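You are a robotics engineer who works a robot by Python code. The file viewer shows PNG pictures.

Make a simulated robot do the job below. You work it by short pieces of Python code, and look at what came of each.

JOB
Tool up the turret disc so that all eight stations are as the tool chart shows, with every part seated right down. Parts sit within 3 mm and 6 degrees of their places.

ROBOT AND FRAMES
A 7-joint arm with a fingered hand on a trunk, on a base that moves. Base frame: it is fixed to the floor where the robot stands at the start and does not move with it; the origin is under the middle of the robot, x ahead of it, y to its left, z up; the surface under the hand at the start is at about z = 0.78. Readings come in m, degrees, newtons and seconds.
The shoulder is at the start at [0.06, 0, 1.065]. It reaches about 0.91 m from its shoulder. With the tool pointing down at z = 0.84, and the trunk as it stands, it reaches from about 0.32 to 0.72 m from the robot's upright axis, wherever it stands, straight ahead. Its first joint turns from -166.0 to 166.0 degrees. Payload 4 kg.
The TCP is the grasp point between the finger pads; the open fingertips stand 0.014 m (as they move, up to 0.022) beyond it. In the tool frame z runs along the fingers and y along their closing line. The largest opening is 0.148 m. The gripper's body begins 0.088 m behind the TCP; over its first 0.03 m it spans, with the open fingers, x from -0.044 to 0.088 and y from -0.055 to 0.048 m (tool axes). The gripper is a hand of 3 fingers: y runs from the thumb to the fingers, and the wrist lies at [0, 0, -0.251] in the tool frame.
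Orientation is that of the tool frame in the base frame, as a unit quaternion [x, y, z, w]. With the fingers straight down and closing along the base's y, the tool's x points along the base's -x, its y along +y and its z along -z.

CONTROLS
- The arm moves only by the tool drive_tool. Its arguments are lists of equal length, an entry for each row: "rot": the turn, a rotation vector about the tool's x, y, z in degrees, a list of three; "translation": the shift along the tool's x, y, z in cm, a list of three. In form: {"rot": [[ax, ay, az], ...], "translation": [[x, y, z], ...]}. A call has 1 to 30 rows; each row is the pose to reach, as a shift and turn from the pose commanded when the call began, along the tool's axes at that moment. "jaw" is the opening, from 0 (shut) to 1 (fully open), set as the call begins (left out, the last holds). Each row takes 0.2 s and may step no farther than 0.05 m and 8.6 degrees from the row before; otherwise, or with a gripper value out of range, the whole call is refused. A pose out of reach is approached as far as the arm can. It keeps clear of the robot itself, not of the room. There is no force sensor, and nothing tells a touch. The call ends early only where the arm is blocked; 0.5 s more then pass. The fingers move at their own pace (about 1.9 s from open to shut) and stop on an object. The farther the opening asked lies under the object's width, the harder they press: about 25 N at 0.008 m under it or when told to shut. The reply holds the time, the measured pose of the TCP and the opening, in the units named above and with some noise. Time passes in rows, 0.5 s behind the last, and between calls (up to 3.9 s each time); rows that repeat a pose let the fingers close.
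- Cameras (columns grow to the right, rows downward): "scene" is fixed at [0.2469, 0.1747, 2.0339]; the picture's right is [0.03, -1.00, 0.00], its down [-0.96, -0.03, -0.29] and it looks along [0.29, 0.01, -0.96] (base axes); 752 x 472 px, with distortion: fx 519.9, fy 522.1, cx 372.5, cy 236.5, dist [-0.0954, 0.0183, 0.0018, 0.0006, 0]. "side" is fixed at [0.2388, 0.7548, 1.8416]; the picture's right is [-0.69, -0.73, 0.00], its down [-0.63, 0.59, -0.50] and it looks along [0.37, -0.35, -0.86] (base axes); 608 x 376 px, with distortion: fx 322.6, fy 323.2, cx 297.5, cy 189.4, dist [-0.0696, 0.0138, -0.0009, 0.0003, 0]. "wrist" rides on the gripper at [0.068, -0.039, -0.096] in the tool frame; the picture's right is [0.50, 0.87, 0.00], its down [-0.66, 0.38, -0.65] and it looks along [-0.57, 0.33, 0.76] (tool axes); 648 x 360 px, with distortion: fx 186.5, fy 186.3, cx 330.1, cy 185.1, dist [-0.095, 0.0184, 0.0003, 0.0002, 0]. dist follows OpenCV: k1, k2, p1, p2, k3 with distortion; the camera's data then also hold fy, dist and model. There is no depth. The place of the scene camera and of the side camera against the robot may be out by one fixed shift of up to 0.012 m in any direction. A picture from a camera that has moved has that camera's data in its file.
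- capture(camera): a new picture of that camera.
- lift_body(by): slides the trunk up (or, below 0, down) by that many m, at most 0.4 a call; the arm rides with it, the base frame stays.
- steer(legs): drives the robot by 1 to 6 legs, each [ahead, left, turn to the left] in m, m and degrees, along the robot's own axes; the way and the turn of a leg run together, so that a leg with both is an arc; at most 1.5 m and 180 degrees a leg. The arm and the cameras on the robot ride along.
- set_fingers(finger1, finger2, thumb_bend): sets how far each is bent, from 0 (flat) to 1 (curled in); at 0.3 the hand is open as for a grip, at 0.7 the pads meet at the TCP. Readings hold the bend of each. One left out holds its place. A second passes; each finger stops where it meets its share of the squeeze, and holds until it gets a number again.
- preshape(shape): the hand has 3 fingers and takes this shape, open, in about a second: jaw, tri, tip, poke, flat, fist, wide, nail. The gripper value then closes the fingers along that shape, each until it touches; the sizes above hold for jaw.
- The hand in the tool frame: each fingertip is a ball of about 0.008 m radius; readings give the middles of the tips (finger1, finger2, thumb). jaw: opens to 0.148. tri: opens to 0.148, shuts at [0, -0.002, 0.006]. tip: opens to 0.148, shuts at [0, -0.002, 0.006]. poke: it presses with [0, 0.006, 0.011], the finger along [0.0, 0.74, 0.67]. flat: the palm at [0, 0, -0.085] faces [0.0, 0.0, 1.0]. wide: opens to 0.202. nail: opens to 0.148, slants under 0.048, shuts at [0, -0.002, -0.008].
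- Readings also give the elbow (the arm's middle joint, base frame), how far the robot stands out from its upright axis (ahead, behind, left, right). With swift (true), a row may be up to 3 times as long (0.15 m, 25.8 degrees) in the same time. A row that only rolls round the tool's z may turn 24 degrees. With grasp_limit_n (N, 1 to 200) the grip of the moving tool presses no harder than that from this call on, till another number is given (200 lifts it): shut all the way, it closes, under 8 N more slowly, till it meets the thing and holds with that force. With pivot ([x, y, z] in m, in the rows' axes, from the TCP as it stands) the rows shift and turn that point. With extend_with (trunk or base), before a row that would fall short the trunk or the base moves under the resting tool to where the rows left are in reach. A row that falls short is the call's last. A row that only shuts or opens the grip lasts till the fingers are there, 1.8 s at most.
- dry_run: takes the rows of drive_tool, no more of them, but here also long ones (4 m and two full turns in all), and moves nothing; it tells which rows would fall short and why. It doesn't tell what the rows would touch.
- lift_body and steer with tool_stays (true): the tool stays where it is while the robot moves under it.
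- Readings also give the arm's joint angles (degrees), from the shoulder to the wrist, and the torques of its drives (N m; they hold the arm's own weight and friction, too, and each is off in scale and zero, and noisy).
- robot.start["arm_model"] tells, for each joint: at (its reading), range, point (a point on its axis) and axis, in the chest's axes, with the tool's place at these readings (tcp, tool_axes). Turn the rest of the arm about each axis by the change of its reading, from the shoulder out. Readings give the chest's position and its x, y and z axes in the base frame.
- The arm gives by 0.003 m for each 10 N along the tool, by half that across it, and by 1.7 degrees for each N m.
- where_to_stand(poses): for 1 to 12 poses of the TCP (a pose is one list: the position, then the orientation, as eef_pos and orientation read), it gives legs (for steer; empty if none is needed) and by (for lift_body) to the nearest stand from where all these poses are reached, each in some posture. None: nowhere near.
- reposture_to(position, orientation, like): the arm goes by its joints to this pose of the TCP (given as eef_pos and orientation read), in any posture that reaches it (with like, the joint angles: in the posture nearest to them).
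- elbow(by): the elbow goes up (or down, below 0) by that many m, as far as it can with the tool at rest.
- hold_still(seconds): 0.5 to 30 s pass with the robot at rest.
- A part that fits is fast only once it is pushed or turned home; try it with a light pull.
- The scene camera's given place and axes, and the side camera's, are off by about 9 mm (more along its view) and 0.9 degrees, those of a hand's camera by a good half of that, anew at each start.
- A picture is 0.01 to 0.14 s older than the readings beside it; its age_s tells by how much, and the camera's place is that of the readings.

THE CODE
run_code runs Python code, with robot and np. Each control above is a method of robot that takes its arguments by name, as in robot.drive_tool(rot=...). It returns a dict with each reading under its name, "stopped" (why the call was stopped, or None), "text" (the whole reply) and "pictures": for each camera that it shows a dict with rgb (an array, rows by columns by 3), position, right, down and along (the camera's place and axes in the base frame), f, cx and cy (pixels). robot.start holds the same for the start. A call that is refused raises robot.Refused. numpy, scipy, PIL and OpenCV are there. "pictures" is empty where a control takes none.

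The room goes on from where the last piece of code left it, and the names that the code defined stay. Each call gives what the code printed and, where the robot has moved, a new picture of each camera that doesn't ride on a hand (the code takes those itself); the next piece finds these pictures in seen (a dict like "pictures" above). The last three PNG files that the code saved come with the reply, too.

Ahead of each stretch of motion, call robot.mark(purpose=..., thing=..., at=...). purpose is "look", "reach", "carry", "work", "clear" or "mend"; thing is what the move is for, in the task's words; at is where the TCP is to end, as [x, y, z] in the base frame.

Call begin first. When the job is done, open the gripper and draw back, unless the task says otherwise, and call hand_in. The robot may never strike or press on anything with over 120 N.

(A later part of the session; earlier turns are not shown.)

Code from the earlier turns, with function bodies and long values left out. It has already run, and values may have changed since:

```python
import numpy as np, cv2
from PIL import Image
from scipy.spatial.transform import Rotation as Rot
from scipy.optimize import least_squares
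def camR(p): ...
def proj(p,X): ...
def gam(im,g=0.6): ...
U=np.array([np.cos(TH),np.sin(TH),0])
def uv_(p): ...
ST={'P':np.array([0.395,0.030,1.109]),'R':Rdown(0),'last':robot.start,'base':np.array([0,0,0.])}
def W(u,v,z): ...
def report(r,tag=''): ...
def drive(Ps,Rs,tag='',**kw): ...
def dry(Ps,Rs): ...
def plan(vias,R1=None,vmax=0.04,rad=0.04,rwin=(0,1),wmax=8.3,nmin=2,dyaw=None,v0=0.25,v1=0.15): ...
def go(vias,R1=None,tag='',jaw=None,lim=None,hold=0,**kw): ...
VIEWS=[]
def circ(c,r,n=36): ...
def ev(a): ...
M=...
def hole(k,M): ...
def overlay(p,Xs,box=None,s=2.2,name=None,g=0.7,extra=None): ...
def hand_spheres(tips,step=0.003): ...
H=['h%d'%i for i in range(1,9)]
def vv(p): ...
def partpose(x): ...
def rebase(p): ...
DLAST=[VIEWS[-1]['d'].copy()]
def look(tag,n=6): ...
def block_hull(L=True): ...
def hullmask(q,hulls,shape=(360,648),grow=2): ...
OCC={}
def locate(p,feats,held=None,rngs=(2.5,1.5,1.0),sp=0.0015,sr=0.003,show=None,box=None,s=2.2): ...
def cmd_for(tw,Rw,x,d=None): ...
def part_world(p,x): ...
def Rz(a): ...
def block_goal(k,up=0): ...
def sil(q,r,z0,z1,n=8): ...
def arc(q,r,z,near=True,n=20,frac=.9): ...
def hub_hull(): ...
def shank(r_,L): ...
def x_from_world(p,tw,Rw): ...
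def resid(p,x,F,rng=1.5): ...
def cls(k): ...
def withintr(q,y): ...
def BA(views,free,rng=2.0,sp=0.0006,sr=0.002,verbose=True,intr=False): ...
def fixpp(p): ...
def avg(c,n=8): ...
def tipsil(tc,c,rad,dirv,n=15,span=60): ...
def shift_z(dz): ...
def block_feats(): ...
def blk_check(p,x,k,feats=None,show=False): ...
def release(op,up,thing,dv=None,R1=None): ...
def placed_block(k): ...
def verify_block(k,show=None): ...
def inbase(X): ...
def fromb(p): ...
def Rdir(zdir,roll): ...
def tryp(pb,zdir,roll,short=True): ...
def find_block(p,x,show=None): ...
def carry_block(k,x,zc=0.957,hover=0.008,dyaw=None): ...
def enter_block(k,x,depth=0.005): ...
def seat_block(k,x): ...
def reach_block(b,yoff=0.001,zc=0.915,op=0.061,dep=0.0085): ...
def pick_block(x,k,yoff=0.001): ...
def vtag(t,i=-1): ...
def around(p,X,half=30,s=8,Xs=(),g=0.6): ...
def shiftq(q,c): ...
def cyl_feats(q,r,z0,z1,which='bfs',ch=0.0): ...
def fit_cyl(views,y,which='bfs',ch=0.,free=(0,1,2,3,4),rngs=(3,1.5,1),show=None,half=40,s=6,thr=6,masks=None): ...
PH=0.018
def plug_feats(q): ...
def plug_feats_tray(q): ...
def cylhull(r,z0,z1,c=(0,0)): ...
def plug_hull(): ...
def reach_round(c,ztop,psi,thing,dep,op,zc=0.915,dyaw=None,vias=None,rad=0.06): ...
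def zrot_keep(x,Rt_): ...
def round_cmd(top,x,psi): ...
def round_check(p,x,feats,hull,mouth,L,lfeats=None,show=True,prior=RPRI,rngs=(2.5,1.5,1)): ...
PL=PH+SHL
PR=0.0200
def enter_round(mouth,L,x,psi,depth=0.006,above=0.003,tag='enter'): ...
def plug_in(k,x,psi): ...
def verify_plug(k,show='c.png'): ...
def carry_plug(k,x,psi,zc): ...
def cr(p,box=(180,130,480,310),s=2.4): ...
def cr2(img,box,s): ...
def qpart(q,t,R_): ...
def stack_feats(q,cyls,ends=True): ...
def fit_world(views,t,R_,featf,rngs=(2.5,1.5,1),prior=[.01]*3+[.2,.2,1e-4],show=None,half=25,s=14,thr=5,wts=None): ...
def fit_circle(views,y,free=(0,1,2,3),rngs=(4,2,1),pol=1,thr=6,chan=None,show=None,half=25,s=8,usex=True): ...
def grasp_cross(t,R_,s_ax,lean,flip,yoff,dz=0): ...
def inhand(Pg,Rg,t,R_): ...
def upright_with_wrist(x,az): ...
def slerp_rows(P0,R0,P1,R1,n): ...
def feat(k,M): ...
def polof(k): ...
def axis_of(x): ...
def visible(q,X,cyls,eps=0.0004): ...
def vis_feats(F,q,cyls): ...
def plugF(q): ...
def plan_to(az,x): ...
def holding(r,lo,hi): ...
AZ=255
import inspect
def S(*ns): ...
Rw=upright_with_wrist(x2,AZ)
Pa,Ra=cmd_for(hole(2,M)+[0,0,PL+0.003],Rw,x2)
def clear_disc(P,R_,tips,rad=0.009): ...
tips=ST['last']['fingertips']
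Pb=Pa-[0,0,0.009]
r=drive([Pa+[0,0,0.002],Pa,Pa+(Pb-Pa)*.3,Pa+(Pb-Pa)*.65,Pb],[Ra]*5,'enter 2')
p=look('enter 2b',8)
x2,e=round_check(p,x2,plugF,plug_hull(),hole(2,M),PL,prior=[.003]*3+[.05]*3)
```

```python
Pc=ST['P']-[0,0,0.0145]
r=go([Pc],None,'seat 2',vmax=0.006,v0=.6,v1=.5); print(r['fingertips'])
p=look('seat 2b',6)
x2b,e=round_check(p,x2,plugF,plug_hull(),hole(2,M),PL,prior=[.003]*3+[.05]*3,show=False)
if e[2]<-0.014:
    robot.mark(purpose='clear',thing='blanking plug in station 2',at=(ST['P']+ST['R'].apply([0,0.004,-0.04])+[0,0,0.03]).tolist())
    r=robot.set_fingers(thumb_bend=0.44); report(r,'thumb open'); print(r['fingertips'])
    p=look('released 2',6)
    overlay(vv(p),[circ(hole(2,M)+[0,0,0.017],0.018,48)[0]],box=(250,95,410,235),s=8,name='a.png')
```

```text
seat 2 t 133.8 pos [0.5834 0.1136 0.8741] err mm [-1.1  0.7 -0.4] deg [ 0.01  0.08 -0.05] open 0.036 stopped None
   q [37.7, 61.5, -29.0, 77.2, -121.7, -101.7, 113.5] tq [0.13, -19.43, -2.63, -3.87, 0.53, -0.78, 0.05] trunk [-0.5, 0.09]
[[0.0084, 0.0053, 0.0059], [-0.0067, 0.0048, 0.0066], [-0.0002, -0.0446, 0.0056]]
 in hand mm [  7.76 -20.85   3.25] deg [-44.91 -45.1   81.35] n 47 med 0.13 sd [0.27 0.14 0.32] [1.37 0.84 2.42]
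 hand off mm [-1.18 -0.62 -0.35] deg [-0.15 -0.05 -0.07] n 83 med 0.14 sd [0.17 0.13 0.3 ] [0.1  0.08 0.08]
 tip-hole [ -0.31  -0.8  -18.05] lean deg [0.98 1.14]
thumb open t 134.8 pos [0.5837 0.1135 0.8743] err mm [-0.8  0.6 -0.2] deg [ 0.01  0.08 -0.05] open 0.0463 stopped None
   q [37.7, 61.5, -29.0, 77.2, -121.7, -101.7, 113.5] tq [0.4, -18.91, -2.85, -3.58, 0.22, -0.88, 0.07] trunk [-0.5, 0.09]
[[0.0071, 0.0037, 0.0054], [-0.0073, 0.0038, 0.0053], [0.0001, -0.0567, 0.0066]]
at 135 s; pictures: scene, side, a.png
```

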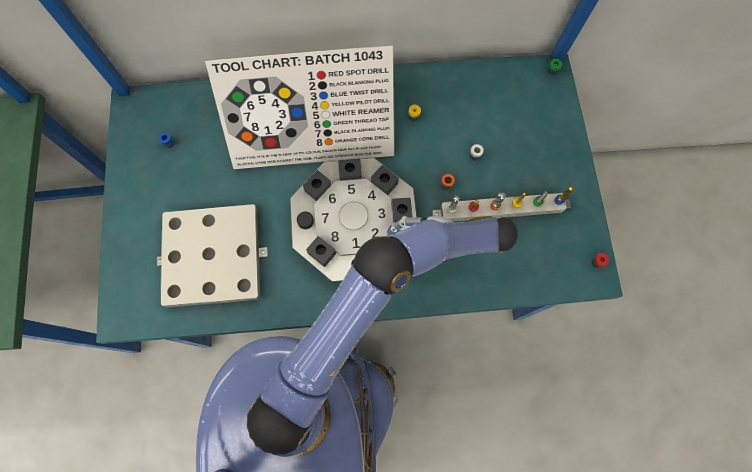

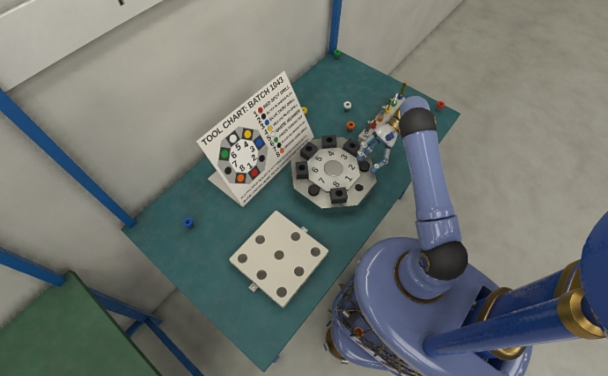

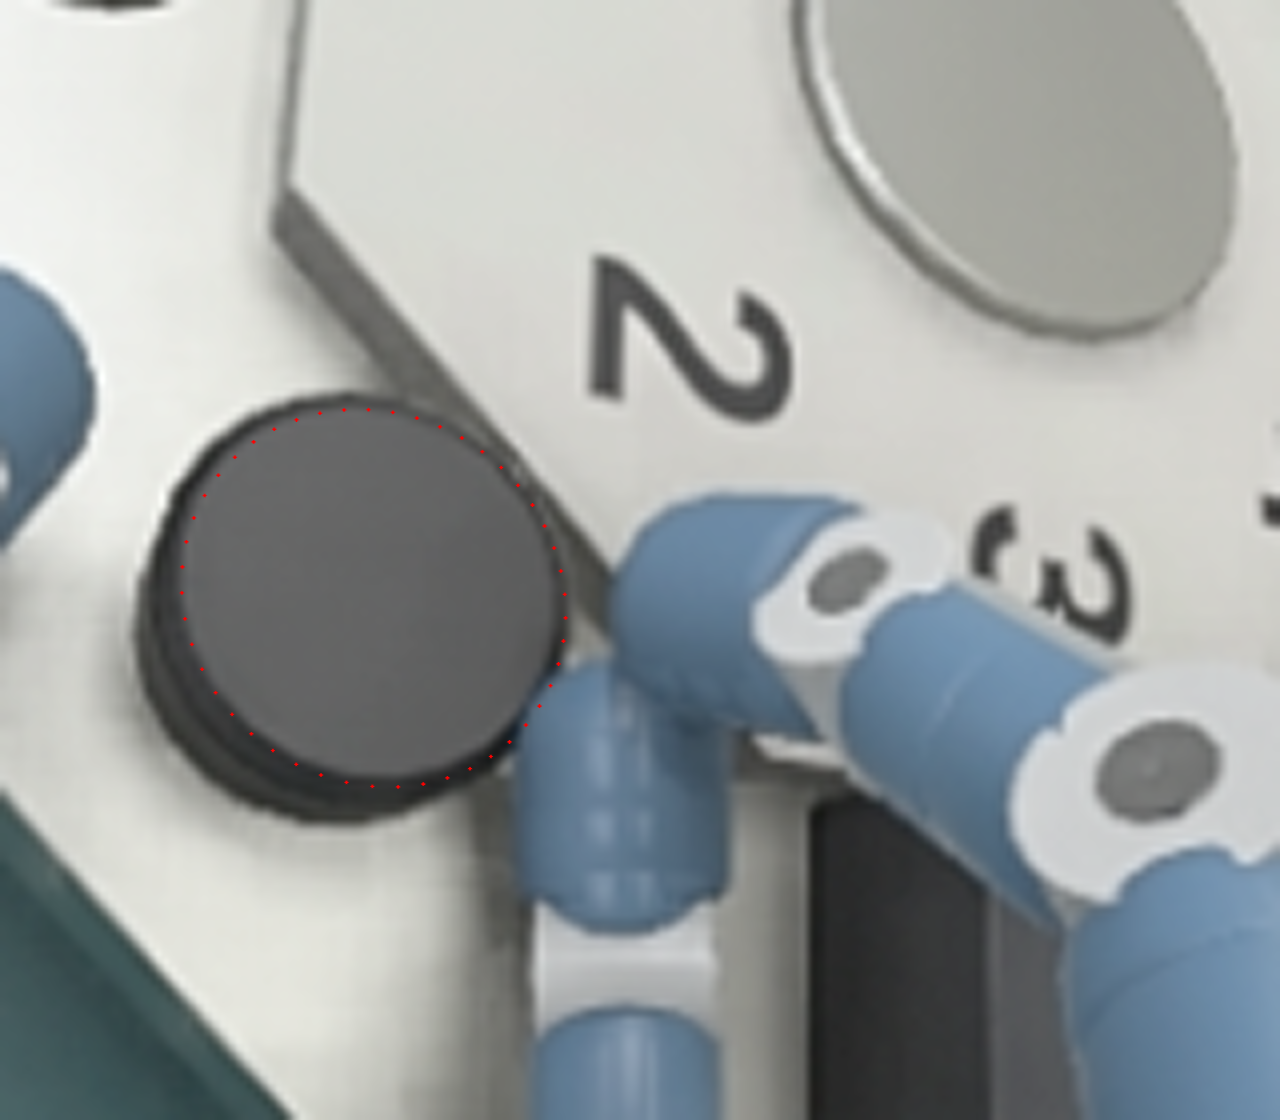

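```python
p=VIEWS[-1]
OCC['P2']=[cylhull(0.0205,M['dz'],M['dz']+PH,hole(2,M))]
locate(p,H+['oct','hub']); p['occ']=dict(OCC); p.pop('xmask')
y=fit_cyl([p],[*hole(2,M)[:2],PR,M['dz'],M['dz']+PH],ch=0.0018,free=(0,1,4),show='c.png'); print((y[:2]-hole(2,M)[:2])*1000,(y[4]-M['dz'])*1000)
ps=avg('side',16); ps['cam']='side'
Image.fromarray(cr2(ps['rgb'],(310,275,410,365),11)).save('a.png')
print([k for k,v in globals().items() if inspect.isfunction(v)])
print(robot.start['arm_model'])
```

```text
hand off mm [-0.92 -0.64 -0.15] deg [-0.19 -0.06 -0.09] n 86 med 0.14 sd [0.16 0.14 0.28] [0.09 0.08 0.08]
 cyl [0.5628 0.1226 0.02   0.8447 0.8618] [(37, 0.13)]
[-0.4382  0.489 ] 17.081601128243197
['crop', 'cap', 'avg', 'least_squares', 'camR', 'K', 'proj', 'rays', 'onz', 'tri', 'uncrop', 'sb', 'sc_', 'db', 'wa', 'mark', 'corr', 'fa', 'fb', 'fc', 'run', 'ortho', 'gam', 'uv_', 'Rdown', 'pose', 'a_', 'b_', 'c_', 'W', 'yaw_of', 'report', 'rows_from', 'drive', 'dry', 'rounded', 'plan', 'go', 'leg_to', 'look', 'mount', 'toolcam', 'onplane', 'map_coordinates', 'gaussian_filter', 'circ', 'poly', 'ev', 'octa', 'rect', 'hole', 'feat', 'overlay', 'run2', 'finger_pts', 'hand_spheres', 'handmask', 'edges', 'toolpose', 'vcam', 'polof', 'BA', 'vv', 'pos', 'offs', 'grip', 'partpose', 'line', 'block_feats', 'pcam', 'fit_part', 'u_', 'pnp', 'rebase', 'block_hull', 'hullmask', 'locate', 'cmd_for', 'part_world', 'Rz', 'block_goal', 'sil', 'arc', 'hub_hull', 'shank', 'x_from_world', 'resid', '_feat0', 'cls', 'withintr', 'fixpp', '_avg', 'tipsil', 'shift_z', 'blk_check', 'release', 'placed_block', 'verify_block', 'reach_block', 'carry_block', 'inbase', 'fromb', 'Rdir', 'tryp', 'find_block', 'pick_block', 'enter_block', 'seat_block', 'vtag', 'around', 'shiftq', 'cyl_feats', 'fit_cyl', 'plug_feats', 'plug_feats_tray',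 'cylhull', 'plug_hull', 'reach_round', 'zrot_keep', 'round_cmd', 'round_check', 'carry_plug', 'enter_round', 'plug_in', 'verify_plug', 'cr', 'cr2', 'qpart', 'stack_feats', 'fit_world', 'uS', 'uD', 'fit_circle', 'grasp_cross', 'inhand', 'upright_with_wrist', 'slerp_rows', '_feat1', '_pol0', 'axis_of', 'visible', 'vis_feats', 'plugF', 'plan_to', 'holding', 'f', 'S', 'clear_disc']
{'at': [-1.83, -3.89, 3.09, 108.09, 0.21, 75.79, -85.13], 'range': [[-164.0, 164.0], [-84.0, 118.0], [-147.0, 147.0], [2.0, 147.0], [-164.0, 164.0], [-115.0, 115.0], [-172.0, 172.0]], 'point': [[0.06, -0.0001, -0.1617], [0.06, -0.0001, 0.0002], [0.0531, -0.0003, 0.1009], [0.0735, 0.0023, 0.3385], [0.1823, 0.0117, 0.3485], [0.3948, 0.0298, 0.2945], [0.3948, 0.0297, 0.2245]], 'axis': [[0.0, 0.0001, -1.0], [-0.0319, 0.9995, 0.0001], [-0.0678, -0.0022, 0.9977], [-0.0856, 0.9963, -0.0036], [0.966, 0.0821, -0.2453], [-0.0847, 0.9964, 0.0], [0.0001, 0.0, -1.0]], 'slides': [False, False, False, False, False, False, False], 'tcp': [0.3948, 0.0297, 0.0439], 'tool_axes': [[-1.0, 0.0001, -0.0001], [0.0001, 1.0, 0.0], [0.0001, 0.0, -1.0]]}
at 135 s; pictures: c.png, a.png
```

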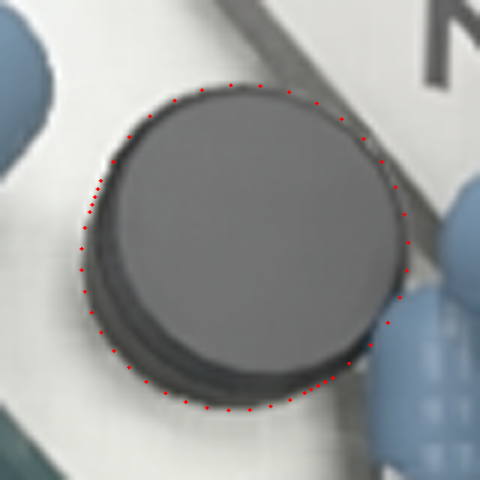

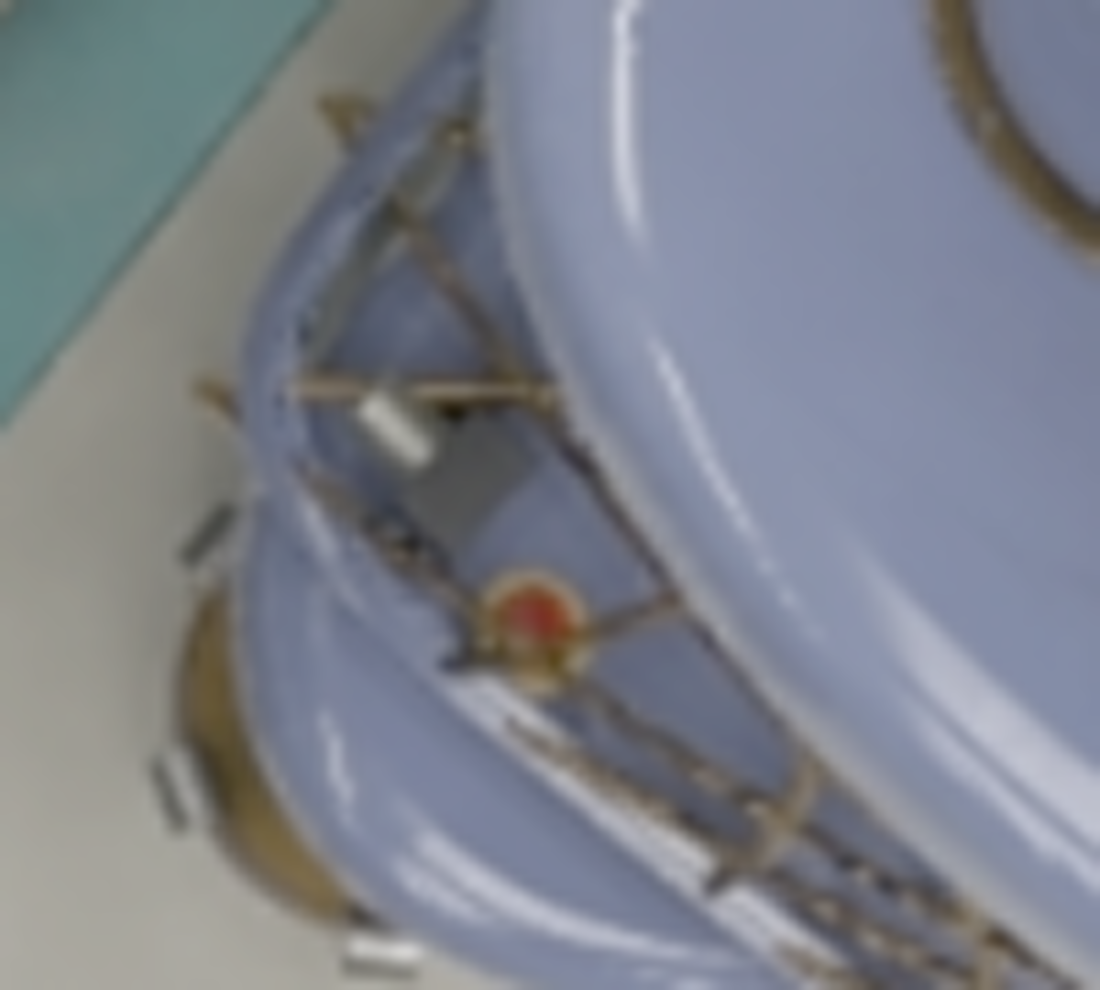

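```python
AM=robot.start['arm_model']
def fk(q,full=False):
    pts=[np.array(a,float) for a in AM['point']]; ax=[np.array(a,float)/np.linalg.norm(a) for a in AM['axis']]
    R_=np.eye(3); t=np.zeros(3); out=[]
    for i in range(7):
        out.append(R_@pts[i]+t)
        Ri=Rot.from_rotvec(ax[i]*np.radians(q[i]-AM['at'][i])).as_matrix()
        t=t+R_@(pts[i]-Ri@pts[i]); R_=R_@Ri
    P=R_@np.array(AM['tcp'])+t; Rt=Rot.from_matrix(R_@np.array(AM['tool_axes']).T)
    return (P,Rt,np.array(out)) if full else (P,Rt)
def ik(P,Rt,q0,w=0.0005):
    lo,hi=np.array(AM['range']).T; q0=np.clip(np.array(q0,float),lo+.1,hi-.1)
    def res(q):
        p_,r_=fk(q); return np.r_[(p_-P)*10,(r_*Rt.inv()).as_rotvec()*3,(q-q0)*w*0.1]
    s_=least_squares(res,q0,bounds=(lo,hi)); return s_.x,np.linalg.norm(res(s_.x)[:6])
r=ST['last']; P_,Rt_=fk(r['joint angles']); Rc=Rot.from_matrix(np.array(r['chest axes']).T)
print(Rc.apply(P_)+r['chest position'],r['eef_pos'],np.degrees((Rc*Rt_*Rot.from_quat(r['orientation']).inv()).as_rotvec()))
print([(p.get('tag'),p['cam']) for p in VIEWS if p['cam']!='wrist'])
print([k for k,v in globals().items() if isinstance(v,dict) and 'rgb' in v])
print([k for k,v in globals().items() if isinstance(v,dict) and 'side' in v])
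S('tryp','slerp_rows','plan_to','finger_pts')
```

```text
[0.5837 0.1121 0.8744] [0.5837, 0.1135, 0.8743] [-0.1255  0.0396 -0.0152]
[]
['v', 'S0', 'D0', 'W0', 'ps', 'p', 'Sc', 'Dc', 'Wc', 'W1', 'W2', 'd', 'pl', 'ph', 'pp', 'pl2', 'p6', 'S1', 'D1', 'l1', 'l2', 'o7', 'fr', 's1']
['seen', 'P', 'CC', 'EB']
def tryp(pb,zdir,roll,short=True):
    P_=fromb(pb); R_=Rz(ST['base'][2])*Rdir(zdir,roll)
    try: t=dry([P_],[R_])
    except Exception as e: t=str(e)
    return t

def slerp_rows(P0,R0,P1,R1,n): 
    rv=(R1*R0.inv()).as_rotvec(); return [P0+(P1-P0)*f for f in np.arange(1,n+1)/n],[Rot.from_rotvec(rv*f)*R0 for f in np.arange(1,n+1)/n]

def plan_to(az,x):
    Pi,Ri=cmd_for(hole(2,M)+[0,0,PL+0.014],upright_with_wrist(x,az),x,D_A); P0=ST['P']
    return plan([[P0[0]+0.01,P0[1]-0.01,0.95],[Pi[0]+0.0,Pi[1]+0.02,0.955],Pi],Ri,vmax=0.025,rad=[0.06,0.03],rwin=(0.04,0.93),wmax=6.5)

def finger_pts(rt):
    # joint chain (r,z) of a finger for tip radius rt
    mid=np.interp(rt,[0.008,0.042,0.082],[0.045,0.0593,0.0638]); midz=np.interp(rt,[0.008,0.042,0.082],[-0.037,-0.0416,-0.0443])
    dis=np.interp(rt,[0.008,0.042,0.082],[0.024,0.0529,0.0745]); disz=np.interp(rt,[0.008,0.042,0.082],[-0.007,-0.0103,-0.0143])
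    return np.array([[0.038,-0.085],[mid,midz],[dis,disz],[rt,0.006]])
at 135 s; pictures: none, as the robot has not moved
```

```python
ims=[]
for n in ['D0','Dc','D1','s1','ps']:
    q=globals()[n]; print(n,q['rgb'].shape,q['position'])
    if q['rgb'].shape[0]==376: ims.append(cr2(q['rgb'],(290,240,430,376),5))
while len(ims)%2: ims.append(ims[0]*0)
Image.fromarray(np.vstack([np.hstack(ims[i:i+2]) for i in range(0,len(ims),2)])).save('a.png')
for n in ['l1','l2','o7','fr','pl','ph','pp','pl2','p6']: print(n,globals()[n].get('tag'),globals()[n]['rgb'].shape)
print([p['tag'] for p in VIEWS])
```

```text
D0 (376, 608, 3) [0.2388 0.7548 1.8416]
Dc (376, 608, 3) [0.245  0.7543 1.8325]
D1 (376, 608, 3) [0.2388 0.7548 1.8416]
s1 (472, 752, 3) [0.2469 0.1747 2.0339]
ps (376, 608, 3) [0.2388 0.7548 1.8416]
l1 lifted (360, 648, 3)
l2 lifted (360, 648, 3)
o7 over 7 (360, 648, 3)
fr after 7 (360, 648, 3)
pl lift b1 (360, 648, 3)
ph held b1 (360, 648, 3)
pp pre b1 (360, 648, 3)
pl2 lift b1 again (360, 648, 3)
p6 over 6 (360, 648, 3)
['start', 'standA', 'hover b1', 'pre b1', 'held b1', 'lift b1', 'lift b1 again', 'over 6', 'enter 6', 'seat 6', 'press 6', 'pull 6', 'after 6', 'pre b2', 'held b2', 'over 4', 'pre b4', 'held', 'lifted', 'over 4', 'enter 4', 'seat 4', 'after 4', 'pre b3', 'held', 'lifted', 'over 5', 'enter 5', 'seat 5', 'after 5', 'pre b6', 'held', 'lifted', 'over 3', 'enter 3', 'seat 3', 'after 3', 'pre b5', 'held', 'lifted', 'over 8', 'enter 8', 'seat 8', 'after 8', 'pre black blanking plug', 'held', 'lifted', 'over 7', 'enter 7', 'seat 7', 'after 7', 'pre black blanking plug', 'lifted', 'over 2', 'enter 2', 'seat 2', 'after 2', 'over lying plug', 'pre lying', 'held lying', 'lifted lying', 'over 2 lean', 'over 2b', 'enter 2b', 'seat 2b', 'released 2']
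at 135 s; pictures: a.png
```

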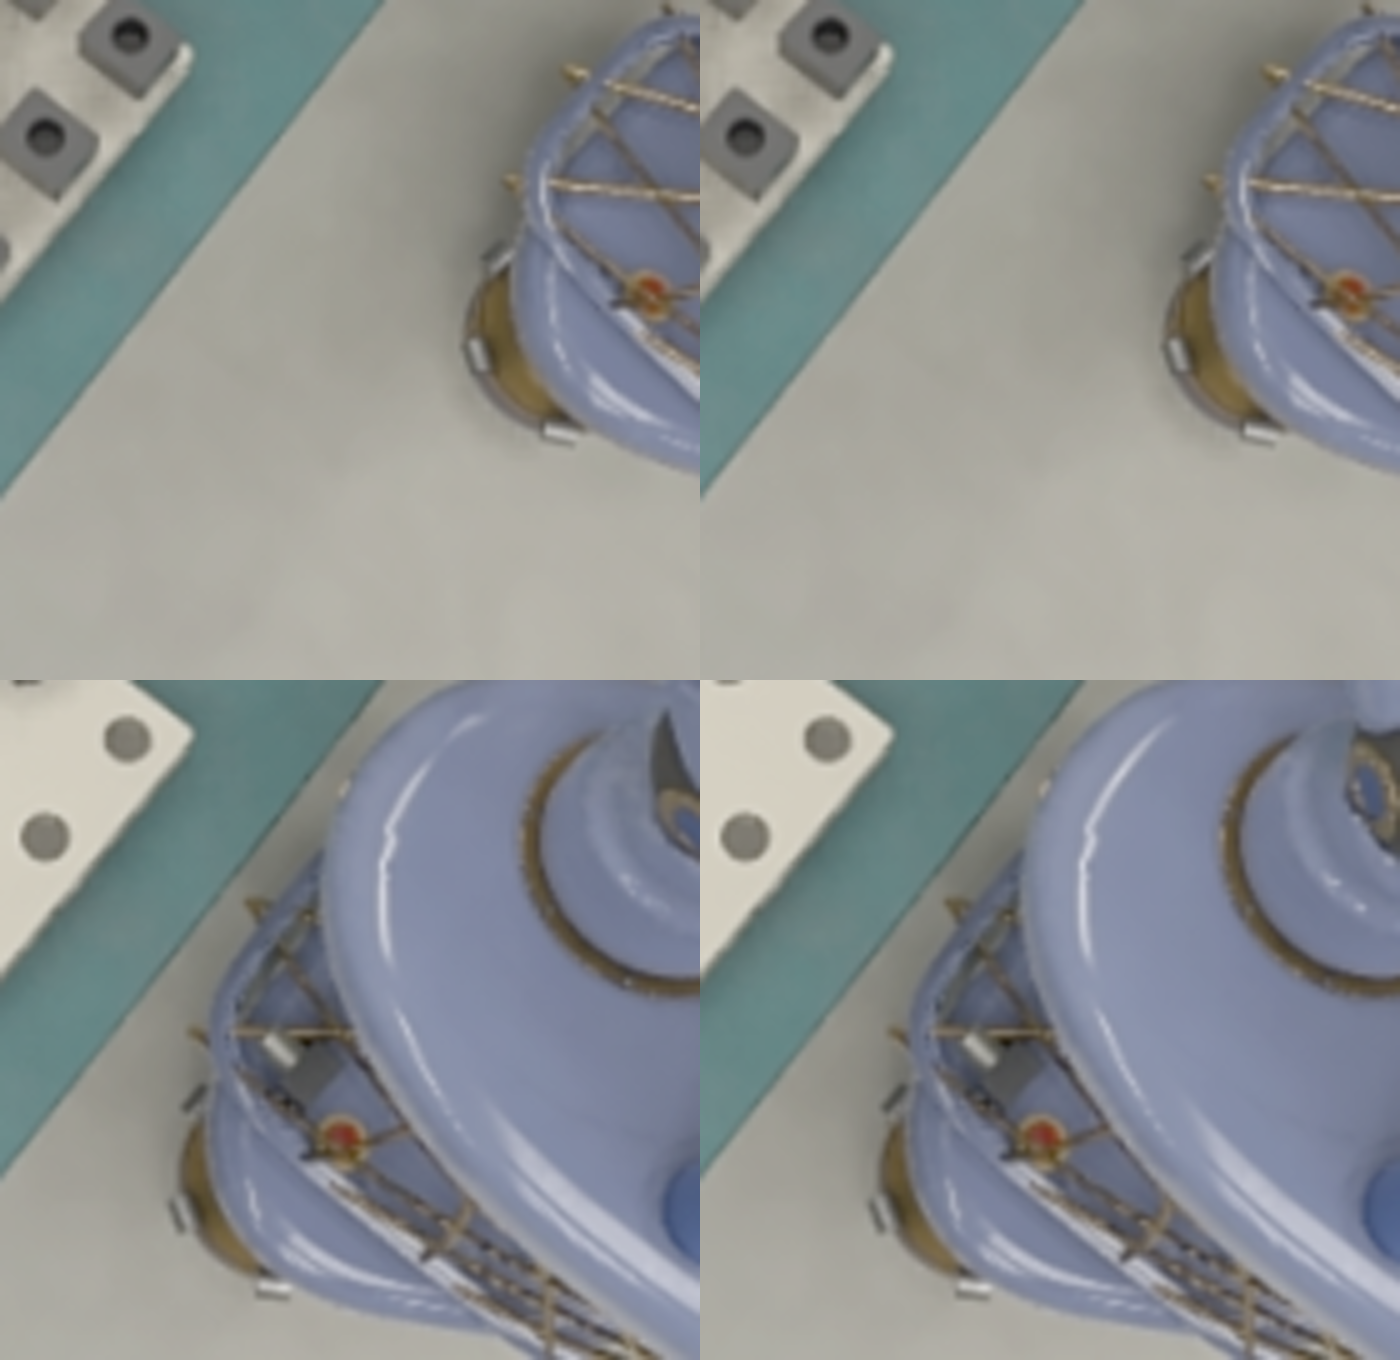

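```python
Xb=np.array([W(u,v,0.0) for u in np.arange(-0.7,-0.15,0.1) for v in np.arange(-0.1,0.75,0.1)])
sc=[]
for i,p in enumerate(VIEWS):
    q=vv(p); cc=(Xb-q['position'])@camR(q).T; ok=(cc[:,2]>0.01)&(np.hypot(cc[:,0],cc[:,1])<2.2*cc[:,2]); uv=proj(q,Xb)
    ok&=(uv[:,0]>0)&(uv[:,0]<648)&(uv[:,1]>0)&(uv[:,1]<310); sc.append((ok.sum(),i,p['tag']))
sc.sort(reverse=True); print(sc[:14])
sel=[];
for n,i,t in sc:
    if all(abs(i-j)>4 for j in sel): sel.append(i)
    if len(sel)==4: break
ims=[overlay(vv(VIEWS[i]),[Xb],s=1.1) for i in sel]
Image.fromarray(np.vstack([np.hstack(ims[:2]),np.hstack(ims[2:])])).save('a.png')
ps['d']=np.zeros(6); overlay(vv(ps),[Xb],s=2,name='b.png')
```

```text
[(np.int64(54), 29, 'after 5'), (np.int64(54), 28, 'seat 5'), (np.int64(54), 27, 'enter 5'), (np.int64(54), 26, 'over 5'), (np.int64(43), 7, 'over 6'), (np.int64(42), 12, 'after 6'), (np.int64(41), 11, 'pull 6'), (np.int64(41), 9, 'seat 6'), (np.int64(41), 8, 'enter 6'), (np.int64(40), 10, 'press 6'), (np.int64(24), 32, 'lifted'), (np.int64(23), 31, 'held'), (np.int64(23), 30, 'pre b6'), (np.int64(19), 62, 'over 2b')]
at 135 s; pictures: a.png, b.png
```

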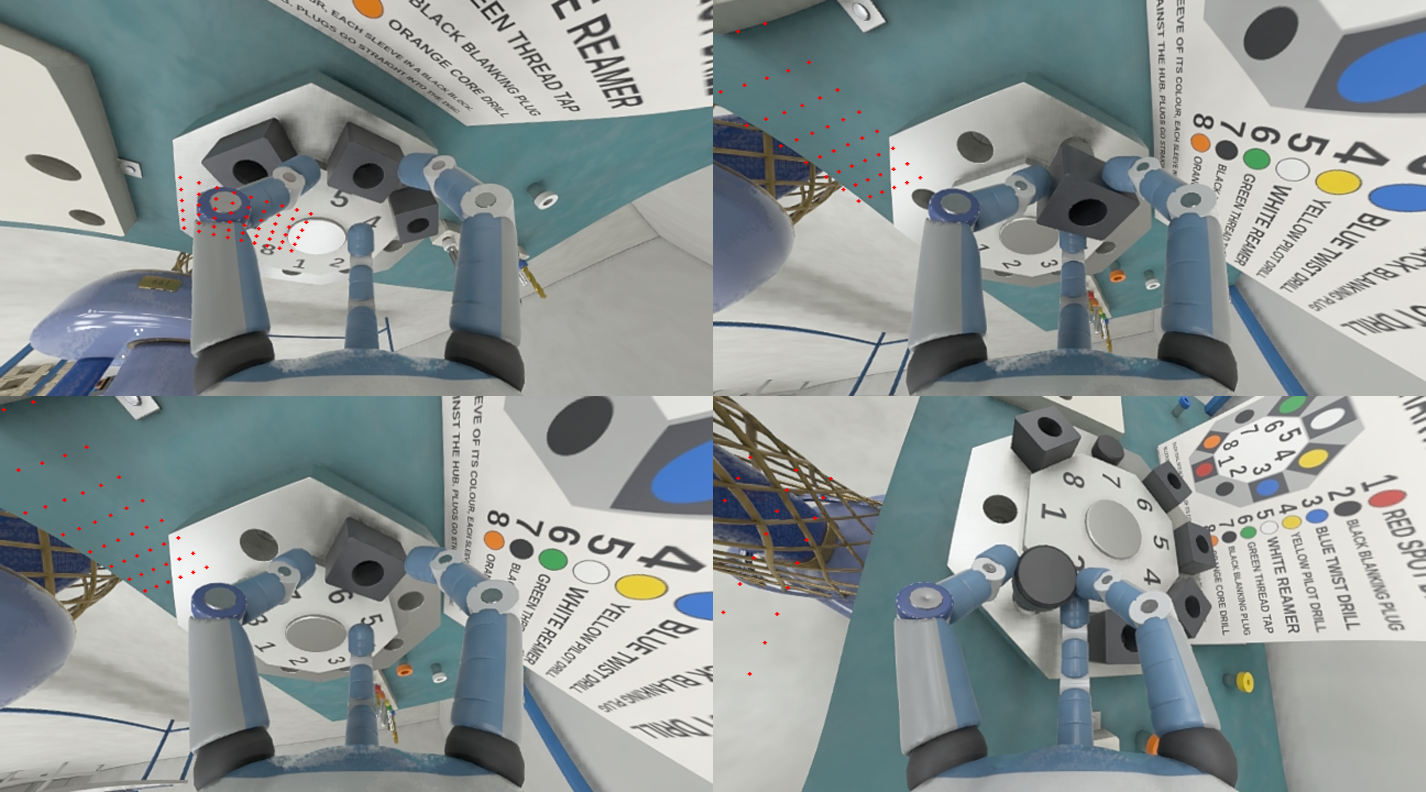

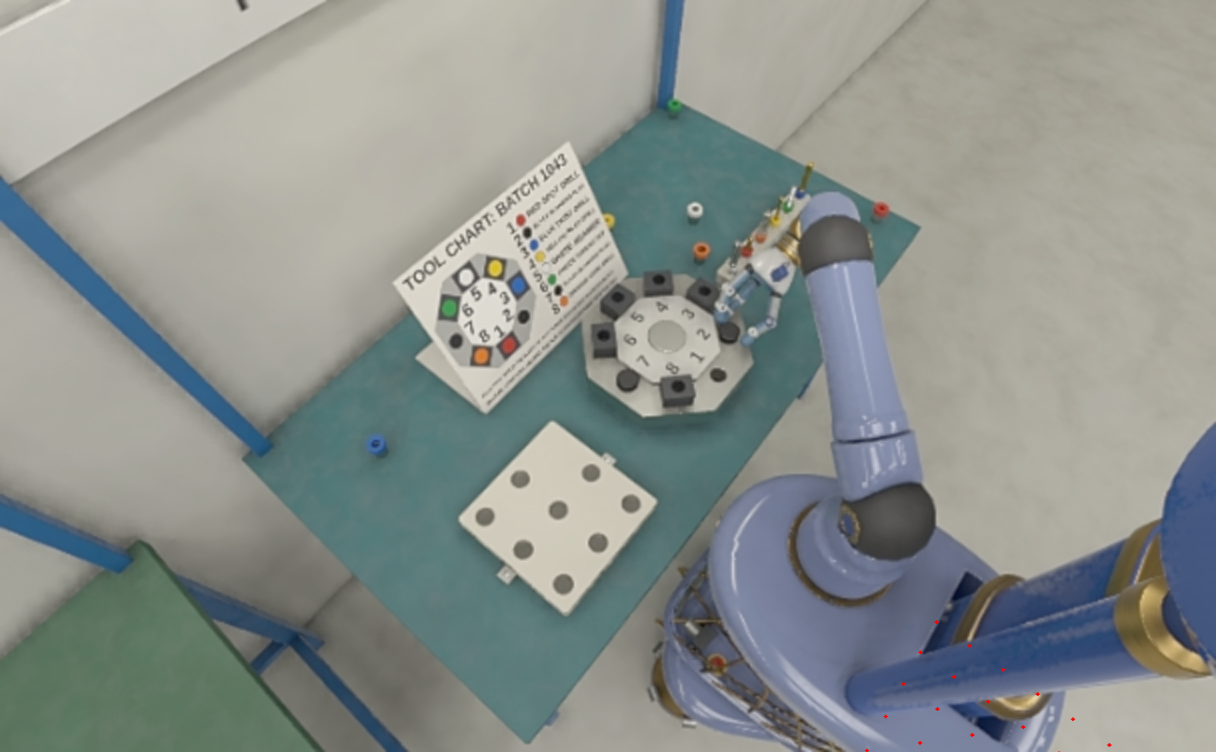

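```python
def setbase(r,guess=None):
    """after a base move: carry the commanded pose along with the base"""
    b0=ST['base'].copy(); x,y,h=r['robot x, y, heading']; ca=np.array(r['chest axes']); h2=np.degrees(np.arctan2(ca[0][1],ca[0][0]))
    b1=np.array([(x+r['chest position'][0])/2,(y+r['chest position'][1])/2,h2]) if guess is None else np.array(guess)
    loc=inbase(ST['P'])[0]; Rl=Rz(-b0[2])*ST['R']; ST['base']=b1; ST['P']=fromb(loc); ST['R']=Rz(b1[2])*Rl
    print(' base',np.round(b1,4),'uv',np.round(uv_(np.r_[b1[:2],0])[:2],3),'read',r['robot x, y, heading'],r['chest position'],r['stands out'])
P0=ST['P'].copy(); tgt=P0+[-0.03,0,0.085]
Ps,Rs=plan([P0+ST['R'].apply([0,0.002,0])+[0,0,0.045],tgt],None,vmax=0.025,v0=.3,v1=.4,rad=0.02)
print(dry(Ps,Rs))
robot.mark(purpose='clear',thing='blanking plug in station 2',at=tgt.tolist())
r=drive(Ps,Rs,'up from 2')
if not r['stopped']:
    robot.mark(purpose='mend',thing='holder block dropped on the base deck',at=(ST['P']-0.38*U).tolist())
    r=robot.steer(legs=[[-0.38,0,0]]); setbase(r); report(r,'backed off')
```

```text
every row is in reach
fingertips at the last pose, as now bent (base frame): [[0.559, 0.121, 0.962], [0.558, 0.114, 0.95], [0.498, 0.127, 0.957]]
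up from 2 t 136.2 pos [0.553  0.1134 0.96  ] err mm [-1.5  0.5  0.5] deg [-0.17  0.06  0.02] open 0.0461 stopped None
   q [39.7, 48.8, -27.7, 83.9, -128.4, -104.7, 116.0] tq [0.22, -16.89, -2.53, -4.24, 0.18, -0.97, 0.13] trunk [-0.5, 0.09]
 base [-0.254   0.2678  6.9729] uv [-0.219  0.297] read [-0.2533, 0.2674, 6.9] [-0.2547, 0.2682, 1.0663] [0.435, 0.342, 0.328, 0.508]
backed off t 138.4 pos [0.1786 0.0668 0.9616] err mm [0.6 0.1 2.1] deg [-0.07  0.02 -0.08] open 0.0461 stopped None
   q [39.7, 48.9, -27.7, 83.8, -128.4, -104.8, 116.0] tq [-0.24, -17.4, -2.05, -4.03, 0.31, -0.83, 0.07] trunk [-0.501, 0.089]
at 138 s; pictures: scene, side
```

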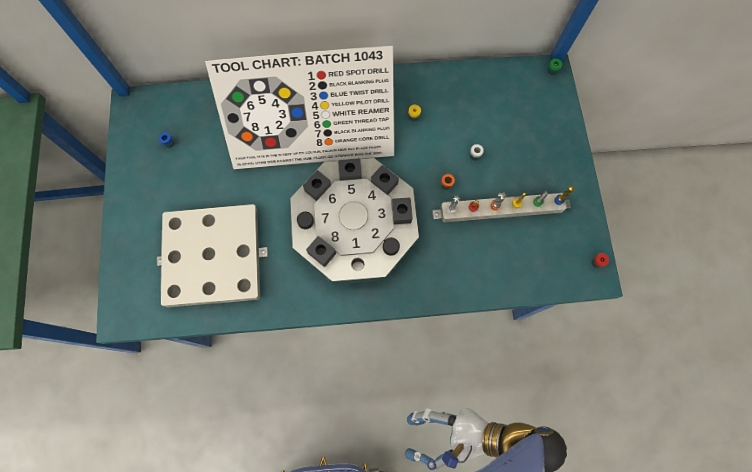

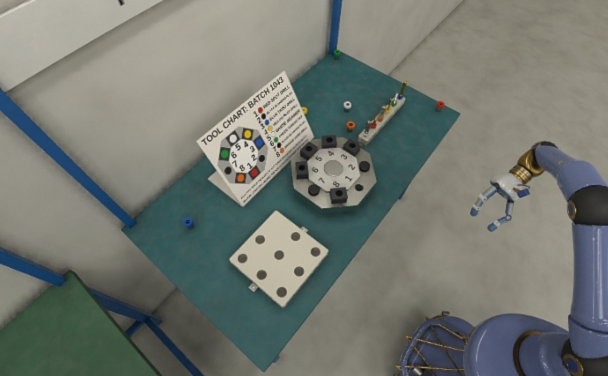

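```python
S2=avg('scene',20); S2['cam']='scene'; D2=avg('side',20); D2['cam']='side'
DLAST[0]=np.zeros(6)
p=look('backed',8)
Xb=fromb(np.array([0.125,0.085,0.28]))
overlay(vv(p),[Xb[None]],s=2.2,name='a.png')
print(proj(vv(D2),Xb))
Image.fromarray(cr2(D2['rgb'],(390,300,490,376),12)).save('b.png')
Image.fromarray(cr2(S2['rgb'],(400,40,640,290),5.5)).save('c.png')
```

```text
[[426.0681 374.638 ]]
at 138 s; pictures: a.png, b.png, c.png
```

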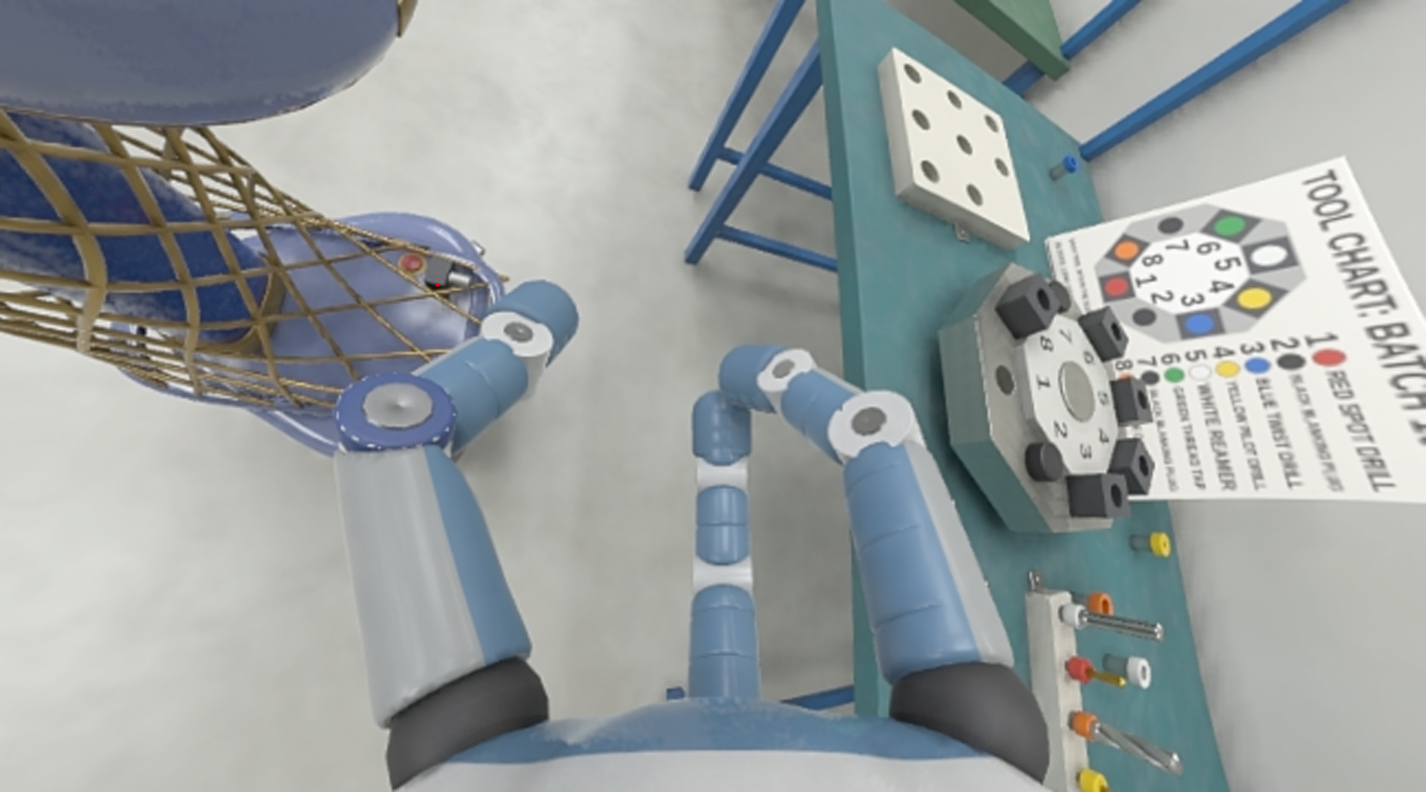

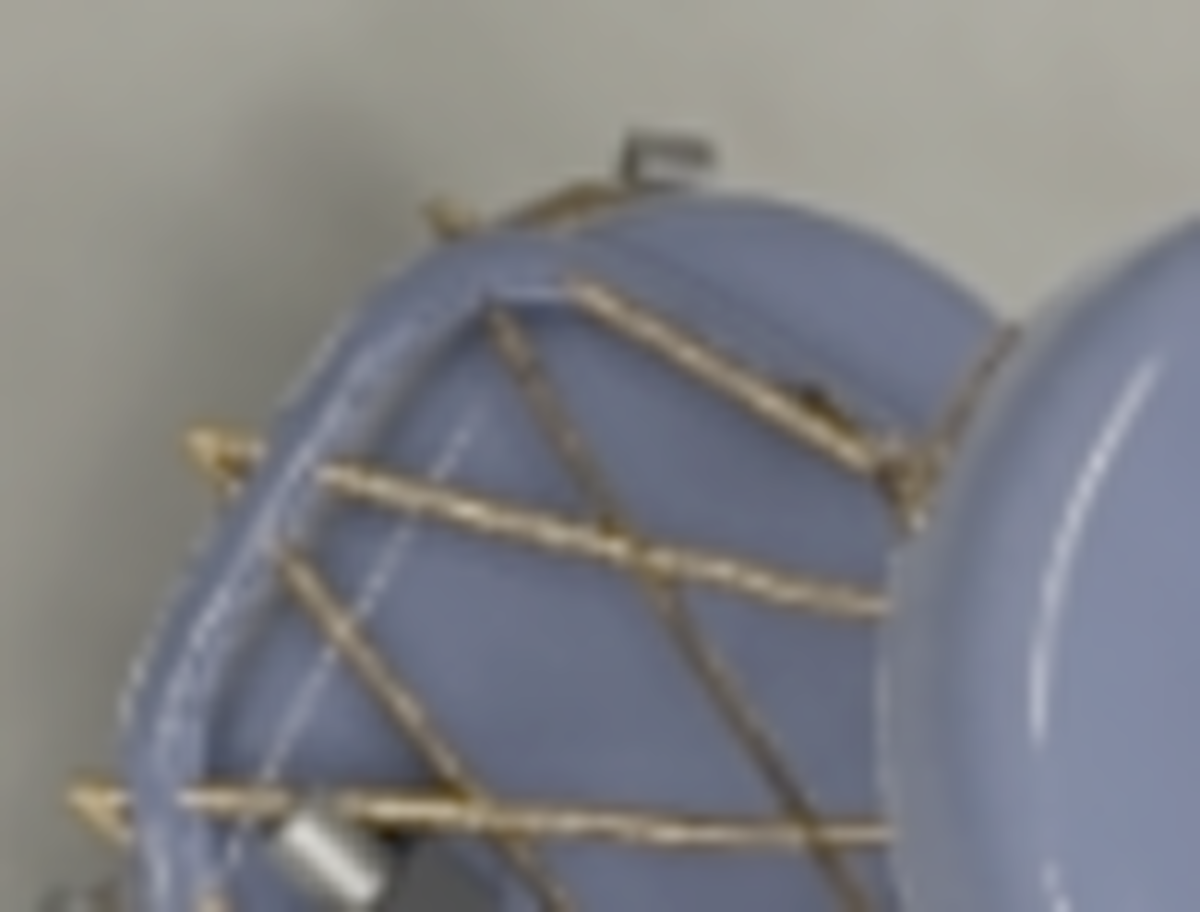

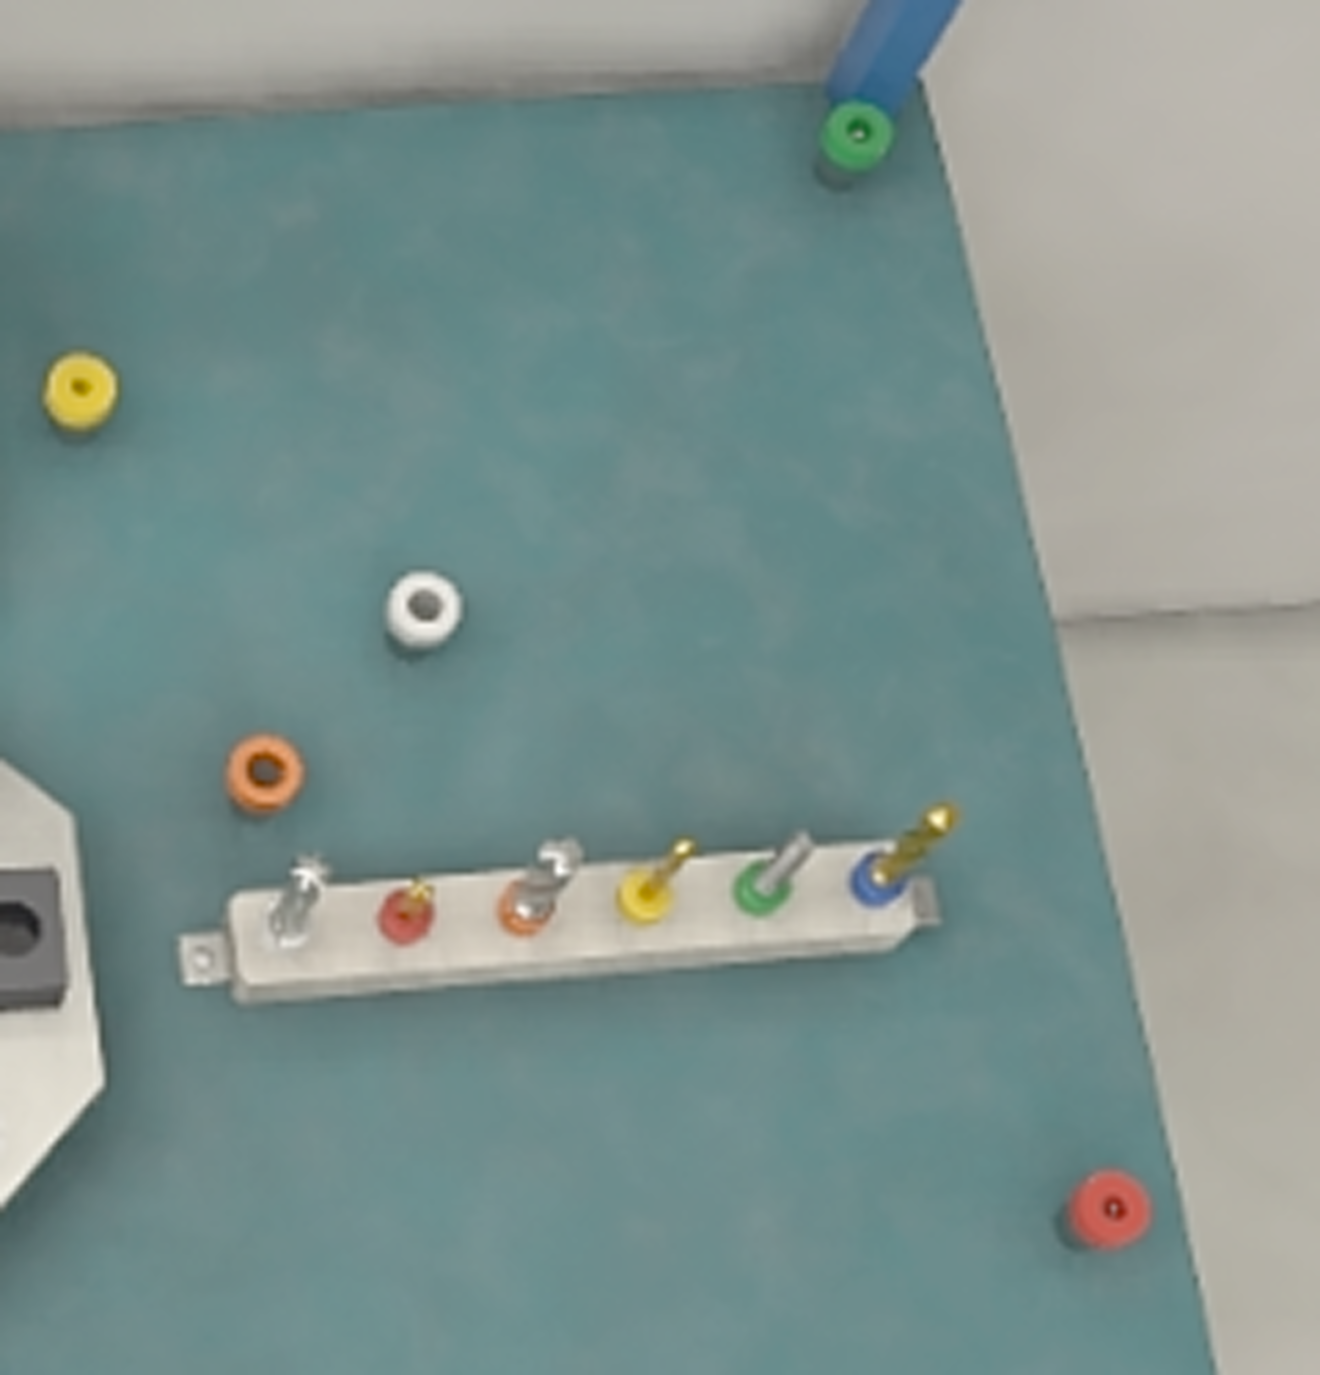

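```python
pb=look('backed',24); pb['d']=np.zeros(6)
Image.fromarray(cr2(pb['rgb'],(165,90,245,160),16)).save('a.png')
Image.fromarray(cr2(ps['rgb'],(332,298,372,338),24)).save('b.png')
```

```text
at 138 s; pictures: a.png, b.png
```

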